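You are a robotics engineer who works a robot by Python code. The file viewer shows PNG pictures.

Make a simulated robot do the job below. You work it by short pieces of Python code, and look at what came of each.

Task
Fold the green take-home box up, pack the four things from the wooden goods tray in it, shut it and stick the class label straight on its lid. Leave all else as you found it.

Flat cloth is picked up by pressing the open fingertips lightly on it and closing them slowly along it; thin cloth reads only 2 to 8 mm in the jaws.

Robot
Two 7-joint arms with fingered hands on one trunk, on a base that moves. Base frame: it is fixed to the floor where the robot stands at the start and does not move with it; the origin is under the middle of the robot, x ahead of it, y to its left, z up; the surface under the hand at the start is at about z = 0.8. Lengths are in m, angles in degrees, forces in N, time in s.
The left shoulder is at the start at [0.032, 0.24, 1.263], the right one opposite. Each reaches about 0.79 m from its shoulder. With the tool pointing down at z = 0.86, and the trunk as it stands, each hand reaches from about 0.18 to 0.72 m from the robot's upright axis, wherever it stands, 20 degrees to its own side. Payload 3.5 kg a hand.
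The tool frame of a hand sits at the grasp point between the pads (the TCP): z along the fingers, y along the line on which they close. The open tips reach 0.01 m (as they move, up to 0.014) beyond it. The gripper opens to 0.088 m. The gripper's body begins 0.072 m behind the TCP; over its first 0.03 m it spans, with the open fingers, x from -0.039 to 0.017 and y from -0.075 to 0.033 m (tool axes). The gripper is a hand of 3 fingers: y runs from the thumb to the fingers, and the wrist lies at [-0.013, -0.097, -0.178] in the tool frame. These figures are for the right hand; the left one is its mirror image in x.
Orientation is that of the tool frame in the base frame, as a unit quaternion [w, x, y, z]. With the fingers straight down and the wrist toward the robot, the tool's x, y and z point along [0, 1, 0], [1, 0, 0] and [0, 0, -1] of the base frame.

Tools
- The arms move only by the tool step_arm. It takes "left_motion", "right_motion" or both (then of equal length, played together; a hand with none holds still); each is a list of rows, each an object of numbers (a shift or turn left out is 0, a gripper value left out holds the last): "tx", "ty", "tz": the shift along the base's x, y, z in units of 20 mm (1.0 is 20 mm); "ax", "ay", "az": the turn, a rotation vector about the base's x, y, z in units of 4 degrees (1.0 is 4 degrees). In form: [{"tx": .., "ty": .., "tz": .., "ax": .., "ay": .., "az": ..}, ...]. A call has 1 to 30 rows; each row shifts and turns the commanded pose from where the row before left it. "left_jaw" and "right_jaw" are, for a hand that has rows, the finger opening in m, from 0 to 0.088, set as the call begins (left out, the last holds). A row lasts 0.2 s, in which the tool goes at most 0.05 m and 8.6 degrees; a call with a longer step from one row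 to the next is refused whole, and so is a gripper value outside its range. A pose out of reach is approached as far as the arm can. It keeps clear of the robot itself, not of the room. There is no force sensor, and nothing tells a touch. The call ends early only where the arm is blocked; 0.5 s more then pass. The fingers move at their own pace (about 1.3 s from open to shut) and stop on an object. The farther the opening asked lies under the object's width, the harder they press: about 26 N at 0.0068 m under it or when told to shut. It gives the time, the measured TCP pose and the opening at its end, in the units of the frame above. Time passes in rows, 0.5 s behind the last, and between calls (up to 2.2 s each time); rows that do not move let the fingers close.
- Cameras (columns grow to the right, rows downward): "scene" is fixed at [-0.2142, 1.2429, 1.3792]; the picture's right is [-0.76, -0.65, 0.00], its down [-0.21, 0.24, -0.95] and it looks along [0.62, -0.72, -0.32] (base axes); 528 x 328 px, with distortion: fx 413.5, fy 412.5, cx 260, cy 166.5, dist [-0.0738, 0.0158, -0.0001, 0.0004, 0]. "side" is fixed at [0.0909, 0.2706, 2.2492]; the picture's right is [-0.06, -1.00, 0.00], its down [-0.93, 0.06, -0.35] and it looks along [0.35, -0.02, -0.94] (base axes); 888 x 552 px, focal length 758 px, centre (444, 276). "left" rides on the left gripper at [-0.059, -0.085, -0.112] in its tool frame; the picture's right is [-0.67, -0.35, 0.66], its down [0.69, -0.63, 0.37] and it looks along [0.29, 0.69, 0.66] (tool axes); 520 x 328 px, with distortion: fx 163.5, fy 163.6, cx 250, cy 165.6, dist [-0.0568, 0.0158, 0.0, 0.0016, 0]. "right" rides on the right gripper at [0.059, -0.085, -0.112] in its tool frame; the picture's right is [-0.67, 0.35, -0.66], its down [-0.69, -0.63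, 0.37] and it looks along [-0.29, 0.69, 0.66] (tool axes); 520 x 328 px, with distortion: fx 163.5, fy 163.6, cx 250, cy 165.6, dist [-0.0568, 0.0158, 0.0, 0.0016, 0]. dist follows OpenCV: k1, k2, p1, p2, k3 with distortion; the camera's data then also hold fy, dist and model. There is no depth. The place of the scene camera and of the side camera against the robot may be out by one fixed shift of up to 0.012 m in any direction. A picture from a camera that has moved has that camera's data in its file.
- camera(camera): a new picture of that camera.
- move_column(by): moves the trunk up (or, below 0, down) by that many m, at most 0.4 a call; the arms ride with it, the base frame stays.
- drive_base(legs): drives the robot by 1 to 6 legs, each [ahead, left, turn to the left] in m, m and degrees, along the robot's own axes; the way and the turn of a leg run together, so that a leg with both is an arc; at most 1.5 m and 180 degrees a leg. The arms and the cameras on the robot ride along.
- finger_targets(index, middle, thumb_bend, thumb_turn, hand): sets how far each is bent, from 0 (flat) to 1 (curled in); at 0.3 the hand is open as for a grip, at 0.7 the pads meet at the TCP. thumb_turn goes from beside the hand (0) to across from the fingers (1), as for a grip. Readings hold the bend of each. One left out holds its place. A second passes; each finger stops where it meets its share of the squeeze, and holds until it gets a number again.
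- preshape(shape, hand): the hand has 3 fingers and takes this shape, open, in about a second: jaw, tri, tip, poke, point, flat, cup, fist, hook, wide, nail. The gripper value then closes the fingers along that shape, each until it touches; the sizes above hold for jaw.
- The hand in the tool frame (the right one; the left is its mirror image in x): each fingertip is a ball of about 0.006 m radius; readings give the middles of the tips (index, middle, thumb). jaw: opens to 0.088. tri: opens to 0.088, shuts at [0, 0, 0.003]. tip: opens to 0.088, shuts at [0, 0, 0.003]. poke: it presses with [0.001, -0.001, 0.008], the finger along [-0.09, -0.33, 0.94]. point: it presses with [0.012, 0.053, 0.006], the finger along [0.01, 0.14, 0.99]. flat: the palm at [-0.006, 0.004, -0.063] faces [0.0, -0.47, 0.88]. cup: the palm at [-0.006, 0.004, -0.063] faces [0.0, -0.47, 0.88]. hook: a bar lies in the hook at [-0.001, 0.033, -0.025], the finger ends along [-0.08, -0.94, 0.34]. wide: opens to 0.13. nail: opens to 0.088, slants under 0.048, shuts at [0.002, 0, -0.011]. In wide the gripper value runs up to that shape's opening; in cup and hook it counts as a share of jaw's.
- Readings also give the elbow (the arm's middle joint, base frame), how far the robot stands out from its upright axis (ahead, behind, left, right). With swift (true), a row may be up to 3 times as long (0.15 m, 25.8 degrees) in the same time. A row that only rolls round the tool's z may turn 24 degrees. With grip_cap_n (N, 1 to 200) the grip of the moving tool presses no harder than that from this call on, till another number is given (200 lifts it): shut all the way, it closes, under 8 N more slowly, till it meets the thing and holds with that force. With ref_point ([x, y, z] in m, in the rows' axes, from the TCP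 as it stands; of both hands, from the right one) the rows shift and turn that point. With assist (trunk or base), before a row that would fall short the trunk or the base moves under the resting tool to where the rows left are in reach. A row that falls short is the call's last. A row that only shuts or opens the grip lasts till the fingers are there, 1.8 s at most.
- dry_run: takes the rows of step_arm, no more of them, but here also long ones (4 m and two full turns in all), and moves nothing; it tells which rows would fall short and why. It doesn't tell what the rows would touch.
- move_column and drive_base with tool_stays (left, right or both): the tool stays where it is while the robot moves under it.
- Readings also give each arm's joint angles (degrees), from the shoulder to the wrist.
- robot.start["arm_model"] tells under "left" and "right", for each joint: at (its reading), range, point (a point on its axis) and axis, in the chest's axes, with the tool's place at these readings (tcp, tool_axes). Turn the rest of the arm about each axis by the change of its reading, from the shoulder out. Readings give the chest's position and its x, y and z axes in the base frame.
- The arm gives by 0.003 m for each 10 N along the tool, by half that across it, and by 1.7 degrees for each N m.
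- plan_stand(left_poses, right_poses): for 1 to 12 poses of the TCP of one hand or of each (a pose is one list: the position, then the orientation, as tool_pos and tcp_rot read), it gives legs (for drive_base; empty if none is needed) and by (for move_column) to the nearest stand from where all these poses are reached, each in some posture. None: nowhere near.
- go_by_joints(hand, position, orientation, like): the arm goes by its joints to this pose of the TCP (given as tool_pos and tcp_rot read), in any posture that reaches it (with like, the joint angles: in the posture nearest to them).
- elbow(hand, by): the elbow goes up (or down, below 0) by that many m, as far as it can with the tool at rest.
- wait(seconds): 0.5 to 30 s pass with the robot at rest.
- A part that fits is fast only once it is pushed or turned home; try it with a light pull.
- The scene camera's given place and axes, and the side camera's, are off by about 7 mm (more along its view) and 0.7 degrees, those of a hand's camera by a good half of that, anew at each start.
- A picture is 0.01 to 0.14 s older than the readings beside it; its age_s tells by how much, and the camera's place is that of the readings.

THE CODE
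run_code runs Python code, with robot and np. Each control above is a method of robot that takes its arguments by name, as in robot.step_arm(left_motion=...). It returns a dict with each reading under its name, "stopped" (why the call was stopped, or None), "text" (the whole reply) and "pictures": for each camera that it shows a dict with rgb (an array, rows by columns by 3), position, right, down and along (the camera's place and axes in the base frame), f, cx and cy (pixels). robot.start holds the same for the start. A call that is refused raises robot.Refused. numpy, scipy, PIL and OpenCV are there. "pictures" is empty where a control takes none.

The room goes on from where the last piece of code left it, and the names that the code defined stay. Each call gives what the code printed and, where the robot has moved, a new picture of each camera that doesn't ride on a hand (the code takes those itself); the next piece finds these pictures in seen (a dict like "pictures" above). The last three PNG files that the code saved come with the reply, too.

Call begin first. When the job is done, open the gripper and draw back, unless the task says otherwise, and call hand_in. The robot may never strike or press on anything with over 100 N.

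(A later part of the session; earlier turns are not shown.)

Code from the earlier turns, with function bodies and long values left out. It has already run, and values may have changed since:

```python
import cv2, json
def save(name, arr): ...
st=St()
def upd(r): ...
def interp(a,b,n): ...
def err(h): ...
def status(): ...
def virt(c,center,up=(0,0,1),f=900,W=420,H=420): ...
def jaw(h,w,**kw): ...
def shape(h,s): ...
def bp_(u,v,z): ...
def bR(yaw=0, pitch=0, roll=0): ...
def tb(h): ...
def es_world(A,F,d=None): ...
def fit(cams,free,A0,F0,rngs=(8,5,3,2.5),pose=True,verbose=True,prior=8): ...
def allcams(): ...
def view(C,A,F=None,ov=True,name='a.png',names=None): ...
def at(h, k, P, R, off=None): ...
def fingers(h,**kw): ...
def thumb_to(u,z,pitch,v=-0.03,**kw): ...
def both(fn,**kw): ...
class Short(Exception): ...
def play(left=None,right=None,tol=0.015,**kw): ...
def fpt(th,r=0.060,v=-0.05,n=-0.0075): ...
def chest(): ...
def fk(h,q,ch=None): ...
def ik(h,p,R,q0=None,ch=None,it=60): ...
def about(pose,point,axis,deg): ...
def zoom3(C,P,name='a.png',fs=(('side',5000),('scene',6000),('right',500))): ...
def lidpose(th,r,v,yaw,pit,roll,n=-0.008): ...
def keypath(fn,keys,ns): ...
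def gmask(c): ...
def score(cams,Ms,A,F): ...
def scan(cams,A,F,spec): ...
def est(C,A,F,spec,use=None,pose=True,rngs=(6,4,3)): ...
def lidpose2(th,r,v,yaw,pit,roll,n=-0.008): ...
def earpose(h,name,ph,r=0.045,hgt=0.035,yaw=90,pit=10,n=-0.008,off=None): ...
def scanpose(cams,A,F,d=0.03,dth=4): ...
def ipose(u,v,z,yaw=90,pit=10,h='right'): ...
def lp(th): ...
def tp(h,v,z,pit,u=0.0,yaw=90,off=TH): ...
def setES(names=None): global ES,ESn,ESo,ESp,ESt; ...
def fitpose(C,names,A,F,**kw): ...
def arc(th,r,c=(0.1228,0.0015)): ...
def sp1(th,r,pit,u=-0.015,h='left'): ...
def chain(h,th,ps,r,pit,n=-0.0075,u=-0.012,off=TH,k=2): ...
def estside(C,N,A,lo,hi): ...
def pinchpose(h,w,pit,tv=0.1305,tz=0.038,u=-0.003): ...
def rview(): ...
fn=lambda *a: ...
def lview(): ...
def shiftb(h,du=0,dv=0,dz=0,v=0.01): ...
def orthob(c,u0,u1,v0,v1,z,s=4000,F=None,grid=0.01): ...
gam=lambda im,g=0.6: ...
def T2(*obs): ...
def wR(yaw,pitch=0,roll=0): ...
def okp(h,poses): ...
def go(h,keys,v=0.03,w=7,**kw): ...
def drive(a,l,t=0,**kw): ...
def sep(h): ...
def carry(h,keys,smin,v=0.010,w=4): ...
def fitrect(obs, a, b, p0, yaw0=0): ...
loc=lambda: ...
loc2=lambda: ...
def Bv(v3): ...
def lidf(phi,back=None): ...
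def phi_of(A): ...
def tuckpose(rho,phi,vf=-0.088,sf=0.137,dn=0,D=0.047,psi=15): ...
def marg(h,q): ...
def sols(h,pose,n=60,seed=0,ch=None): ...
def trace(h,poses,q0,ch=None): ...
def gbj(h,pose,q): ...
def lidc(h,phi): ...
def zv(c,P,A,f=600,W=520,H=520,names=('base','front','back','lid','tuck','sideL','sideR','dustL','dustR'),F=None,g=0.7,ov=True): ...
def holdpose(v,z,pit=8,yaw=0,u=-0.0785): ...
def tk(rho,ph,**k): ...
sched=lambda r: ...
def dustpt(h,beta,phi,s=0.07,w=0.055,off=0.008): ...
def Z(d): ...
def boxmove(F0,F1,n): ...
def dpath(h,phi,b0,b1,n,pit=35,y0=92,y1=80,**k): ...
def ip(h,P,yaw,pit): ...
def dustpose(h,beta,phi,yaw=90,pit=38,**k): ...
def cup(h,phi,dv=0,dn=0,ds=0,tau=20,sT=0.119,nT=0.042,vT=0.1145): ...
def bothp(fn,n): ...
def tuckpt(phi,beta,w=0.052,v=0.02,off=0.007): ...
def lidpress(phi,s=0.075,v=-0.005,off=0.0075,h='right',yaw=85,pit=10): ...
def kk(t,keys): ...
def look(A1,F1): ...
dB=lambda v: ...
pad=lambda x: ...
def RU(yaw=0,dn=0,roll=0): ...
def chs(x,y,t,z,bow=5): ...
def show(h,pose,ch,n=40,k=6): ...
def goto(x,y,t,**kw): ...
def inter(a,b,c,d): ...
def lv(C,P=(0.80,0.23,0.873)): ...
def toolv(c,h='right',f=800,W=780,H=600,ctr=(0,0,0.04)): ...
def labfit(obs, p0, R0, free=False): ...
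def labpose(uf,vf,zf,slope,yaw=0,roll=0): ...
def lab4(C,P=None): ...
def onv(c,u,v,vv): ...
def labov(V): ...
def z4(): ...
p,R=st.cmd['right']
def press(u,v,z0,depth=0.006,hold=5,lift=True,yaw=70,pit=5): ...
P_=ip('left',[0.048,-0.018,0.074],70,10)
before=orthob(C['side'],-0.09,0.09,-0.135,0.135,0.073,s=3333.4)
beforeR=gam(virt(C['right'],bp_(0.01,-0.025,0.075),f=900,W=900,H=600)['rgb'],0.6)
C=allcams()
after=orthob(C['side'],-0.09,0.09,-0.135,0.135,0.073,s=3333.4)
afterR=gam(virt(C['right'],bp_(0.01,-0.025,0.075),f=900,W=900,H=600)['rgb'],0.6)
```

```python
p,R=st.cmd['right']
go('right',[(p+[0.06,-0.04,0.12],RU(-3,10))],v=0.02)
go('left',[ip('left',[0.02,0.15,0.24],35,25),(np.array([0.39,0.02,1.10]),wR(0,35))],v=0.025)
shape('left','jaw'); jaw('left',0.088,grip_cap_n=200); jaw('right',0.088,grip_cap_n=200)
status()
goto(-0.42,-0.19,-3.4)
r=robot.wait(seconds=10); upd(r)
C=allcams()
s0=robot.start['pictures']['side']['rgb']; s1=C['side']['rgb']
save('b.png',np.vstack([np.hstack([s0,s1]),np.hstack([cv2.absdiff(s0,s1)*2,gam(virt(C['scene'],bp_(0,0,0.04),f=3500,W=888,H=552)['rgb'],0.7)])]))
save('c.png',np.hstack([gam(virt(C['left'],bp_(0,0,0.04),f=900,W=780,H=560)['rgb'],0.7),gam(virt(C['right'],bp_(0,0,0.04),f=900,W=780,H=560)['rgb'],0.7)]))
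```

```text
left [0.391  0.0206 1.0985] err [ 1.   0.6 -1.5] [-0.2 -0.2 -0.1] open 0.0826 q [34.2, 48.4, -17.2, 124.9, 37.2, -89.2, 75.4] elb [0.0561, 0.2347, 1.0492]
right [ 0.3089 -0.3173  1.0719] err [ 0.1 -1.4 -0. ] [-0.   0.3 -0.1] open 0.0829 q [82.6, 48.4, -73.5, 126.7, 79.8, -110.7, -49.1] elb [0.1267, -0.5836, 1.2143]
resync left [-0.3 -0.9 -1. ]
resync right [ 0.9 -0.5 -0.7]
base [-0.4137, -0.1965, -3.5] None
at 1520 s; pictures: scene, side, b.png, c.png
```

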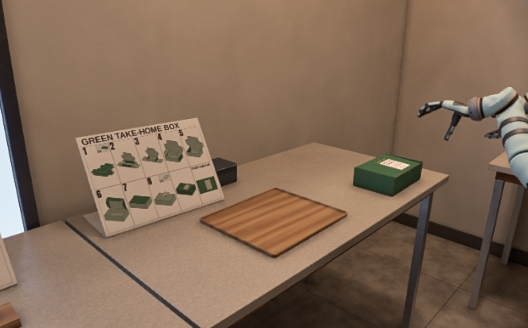

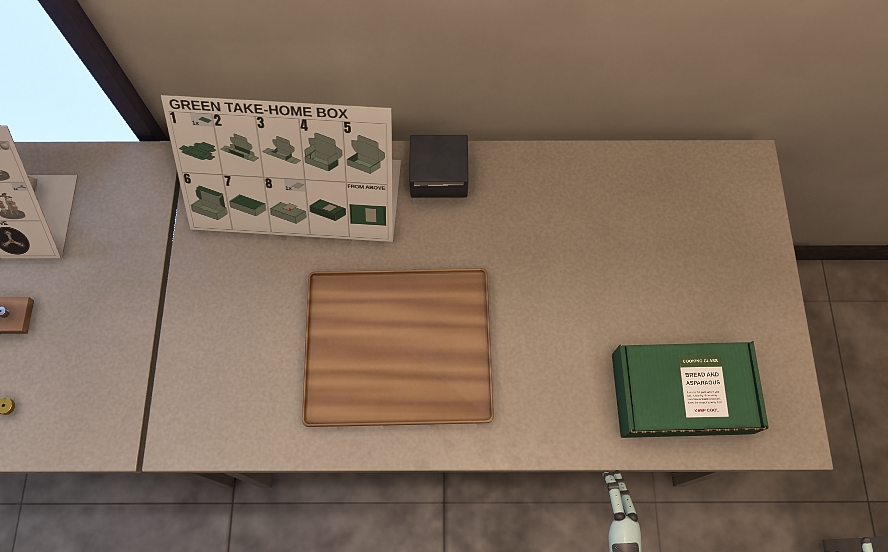

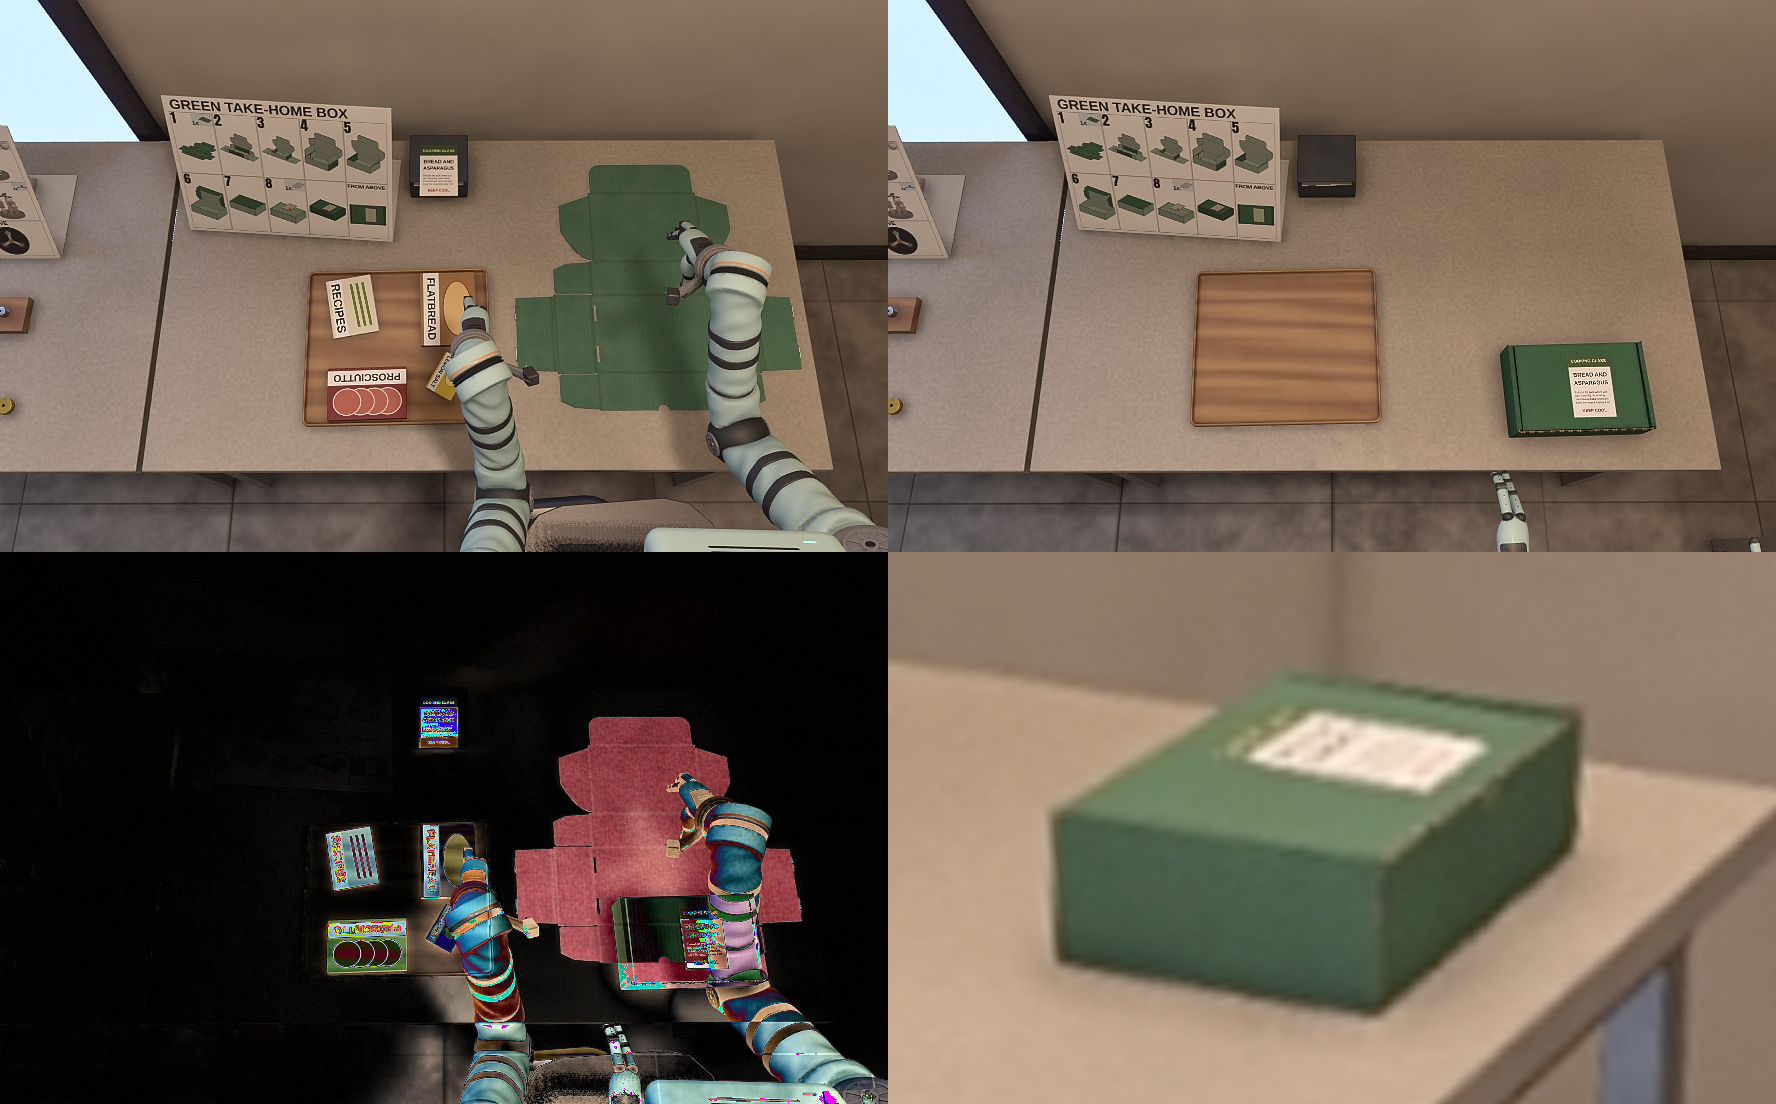

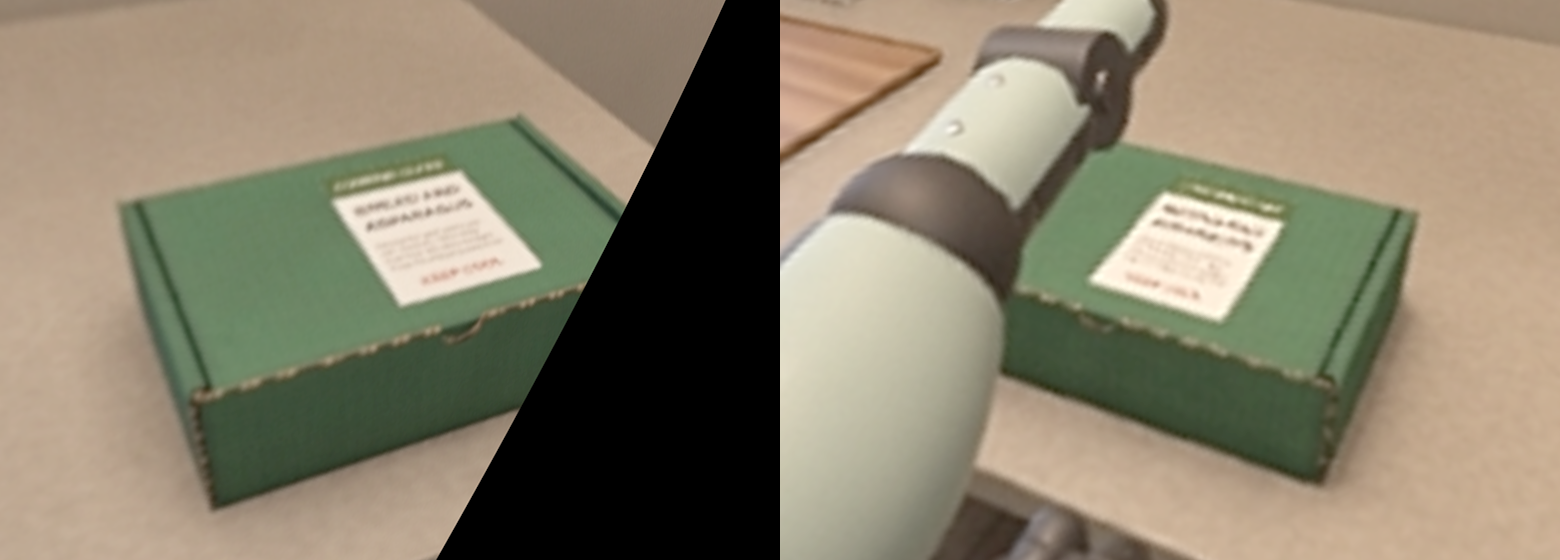

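Request:
hand_in()

```text
Handed in.
```

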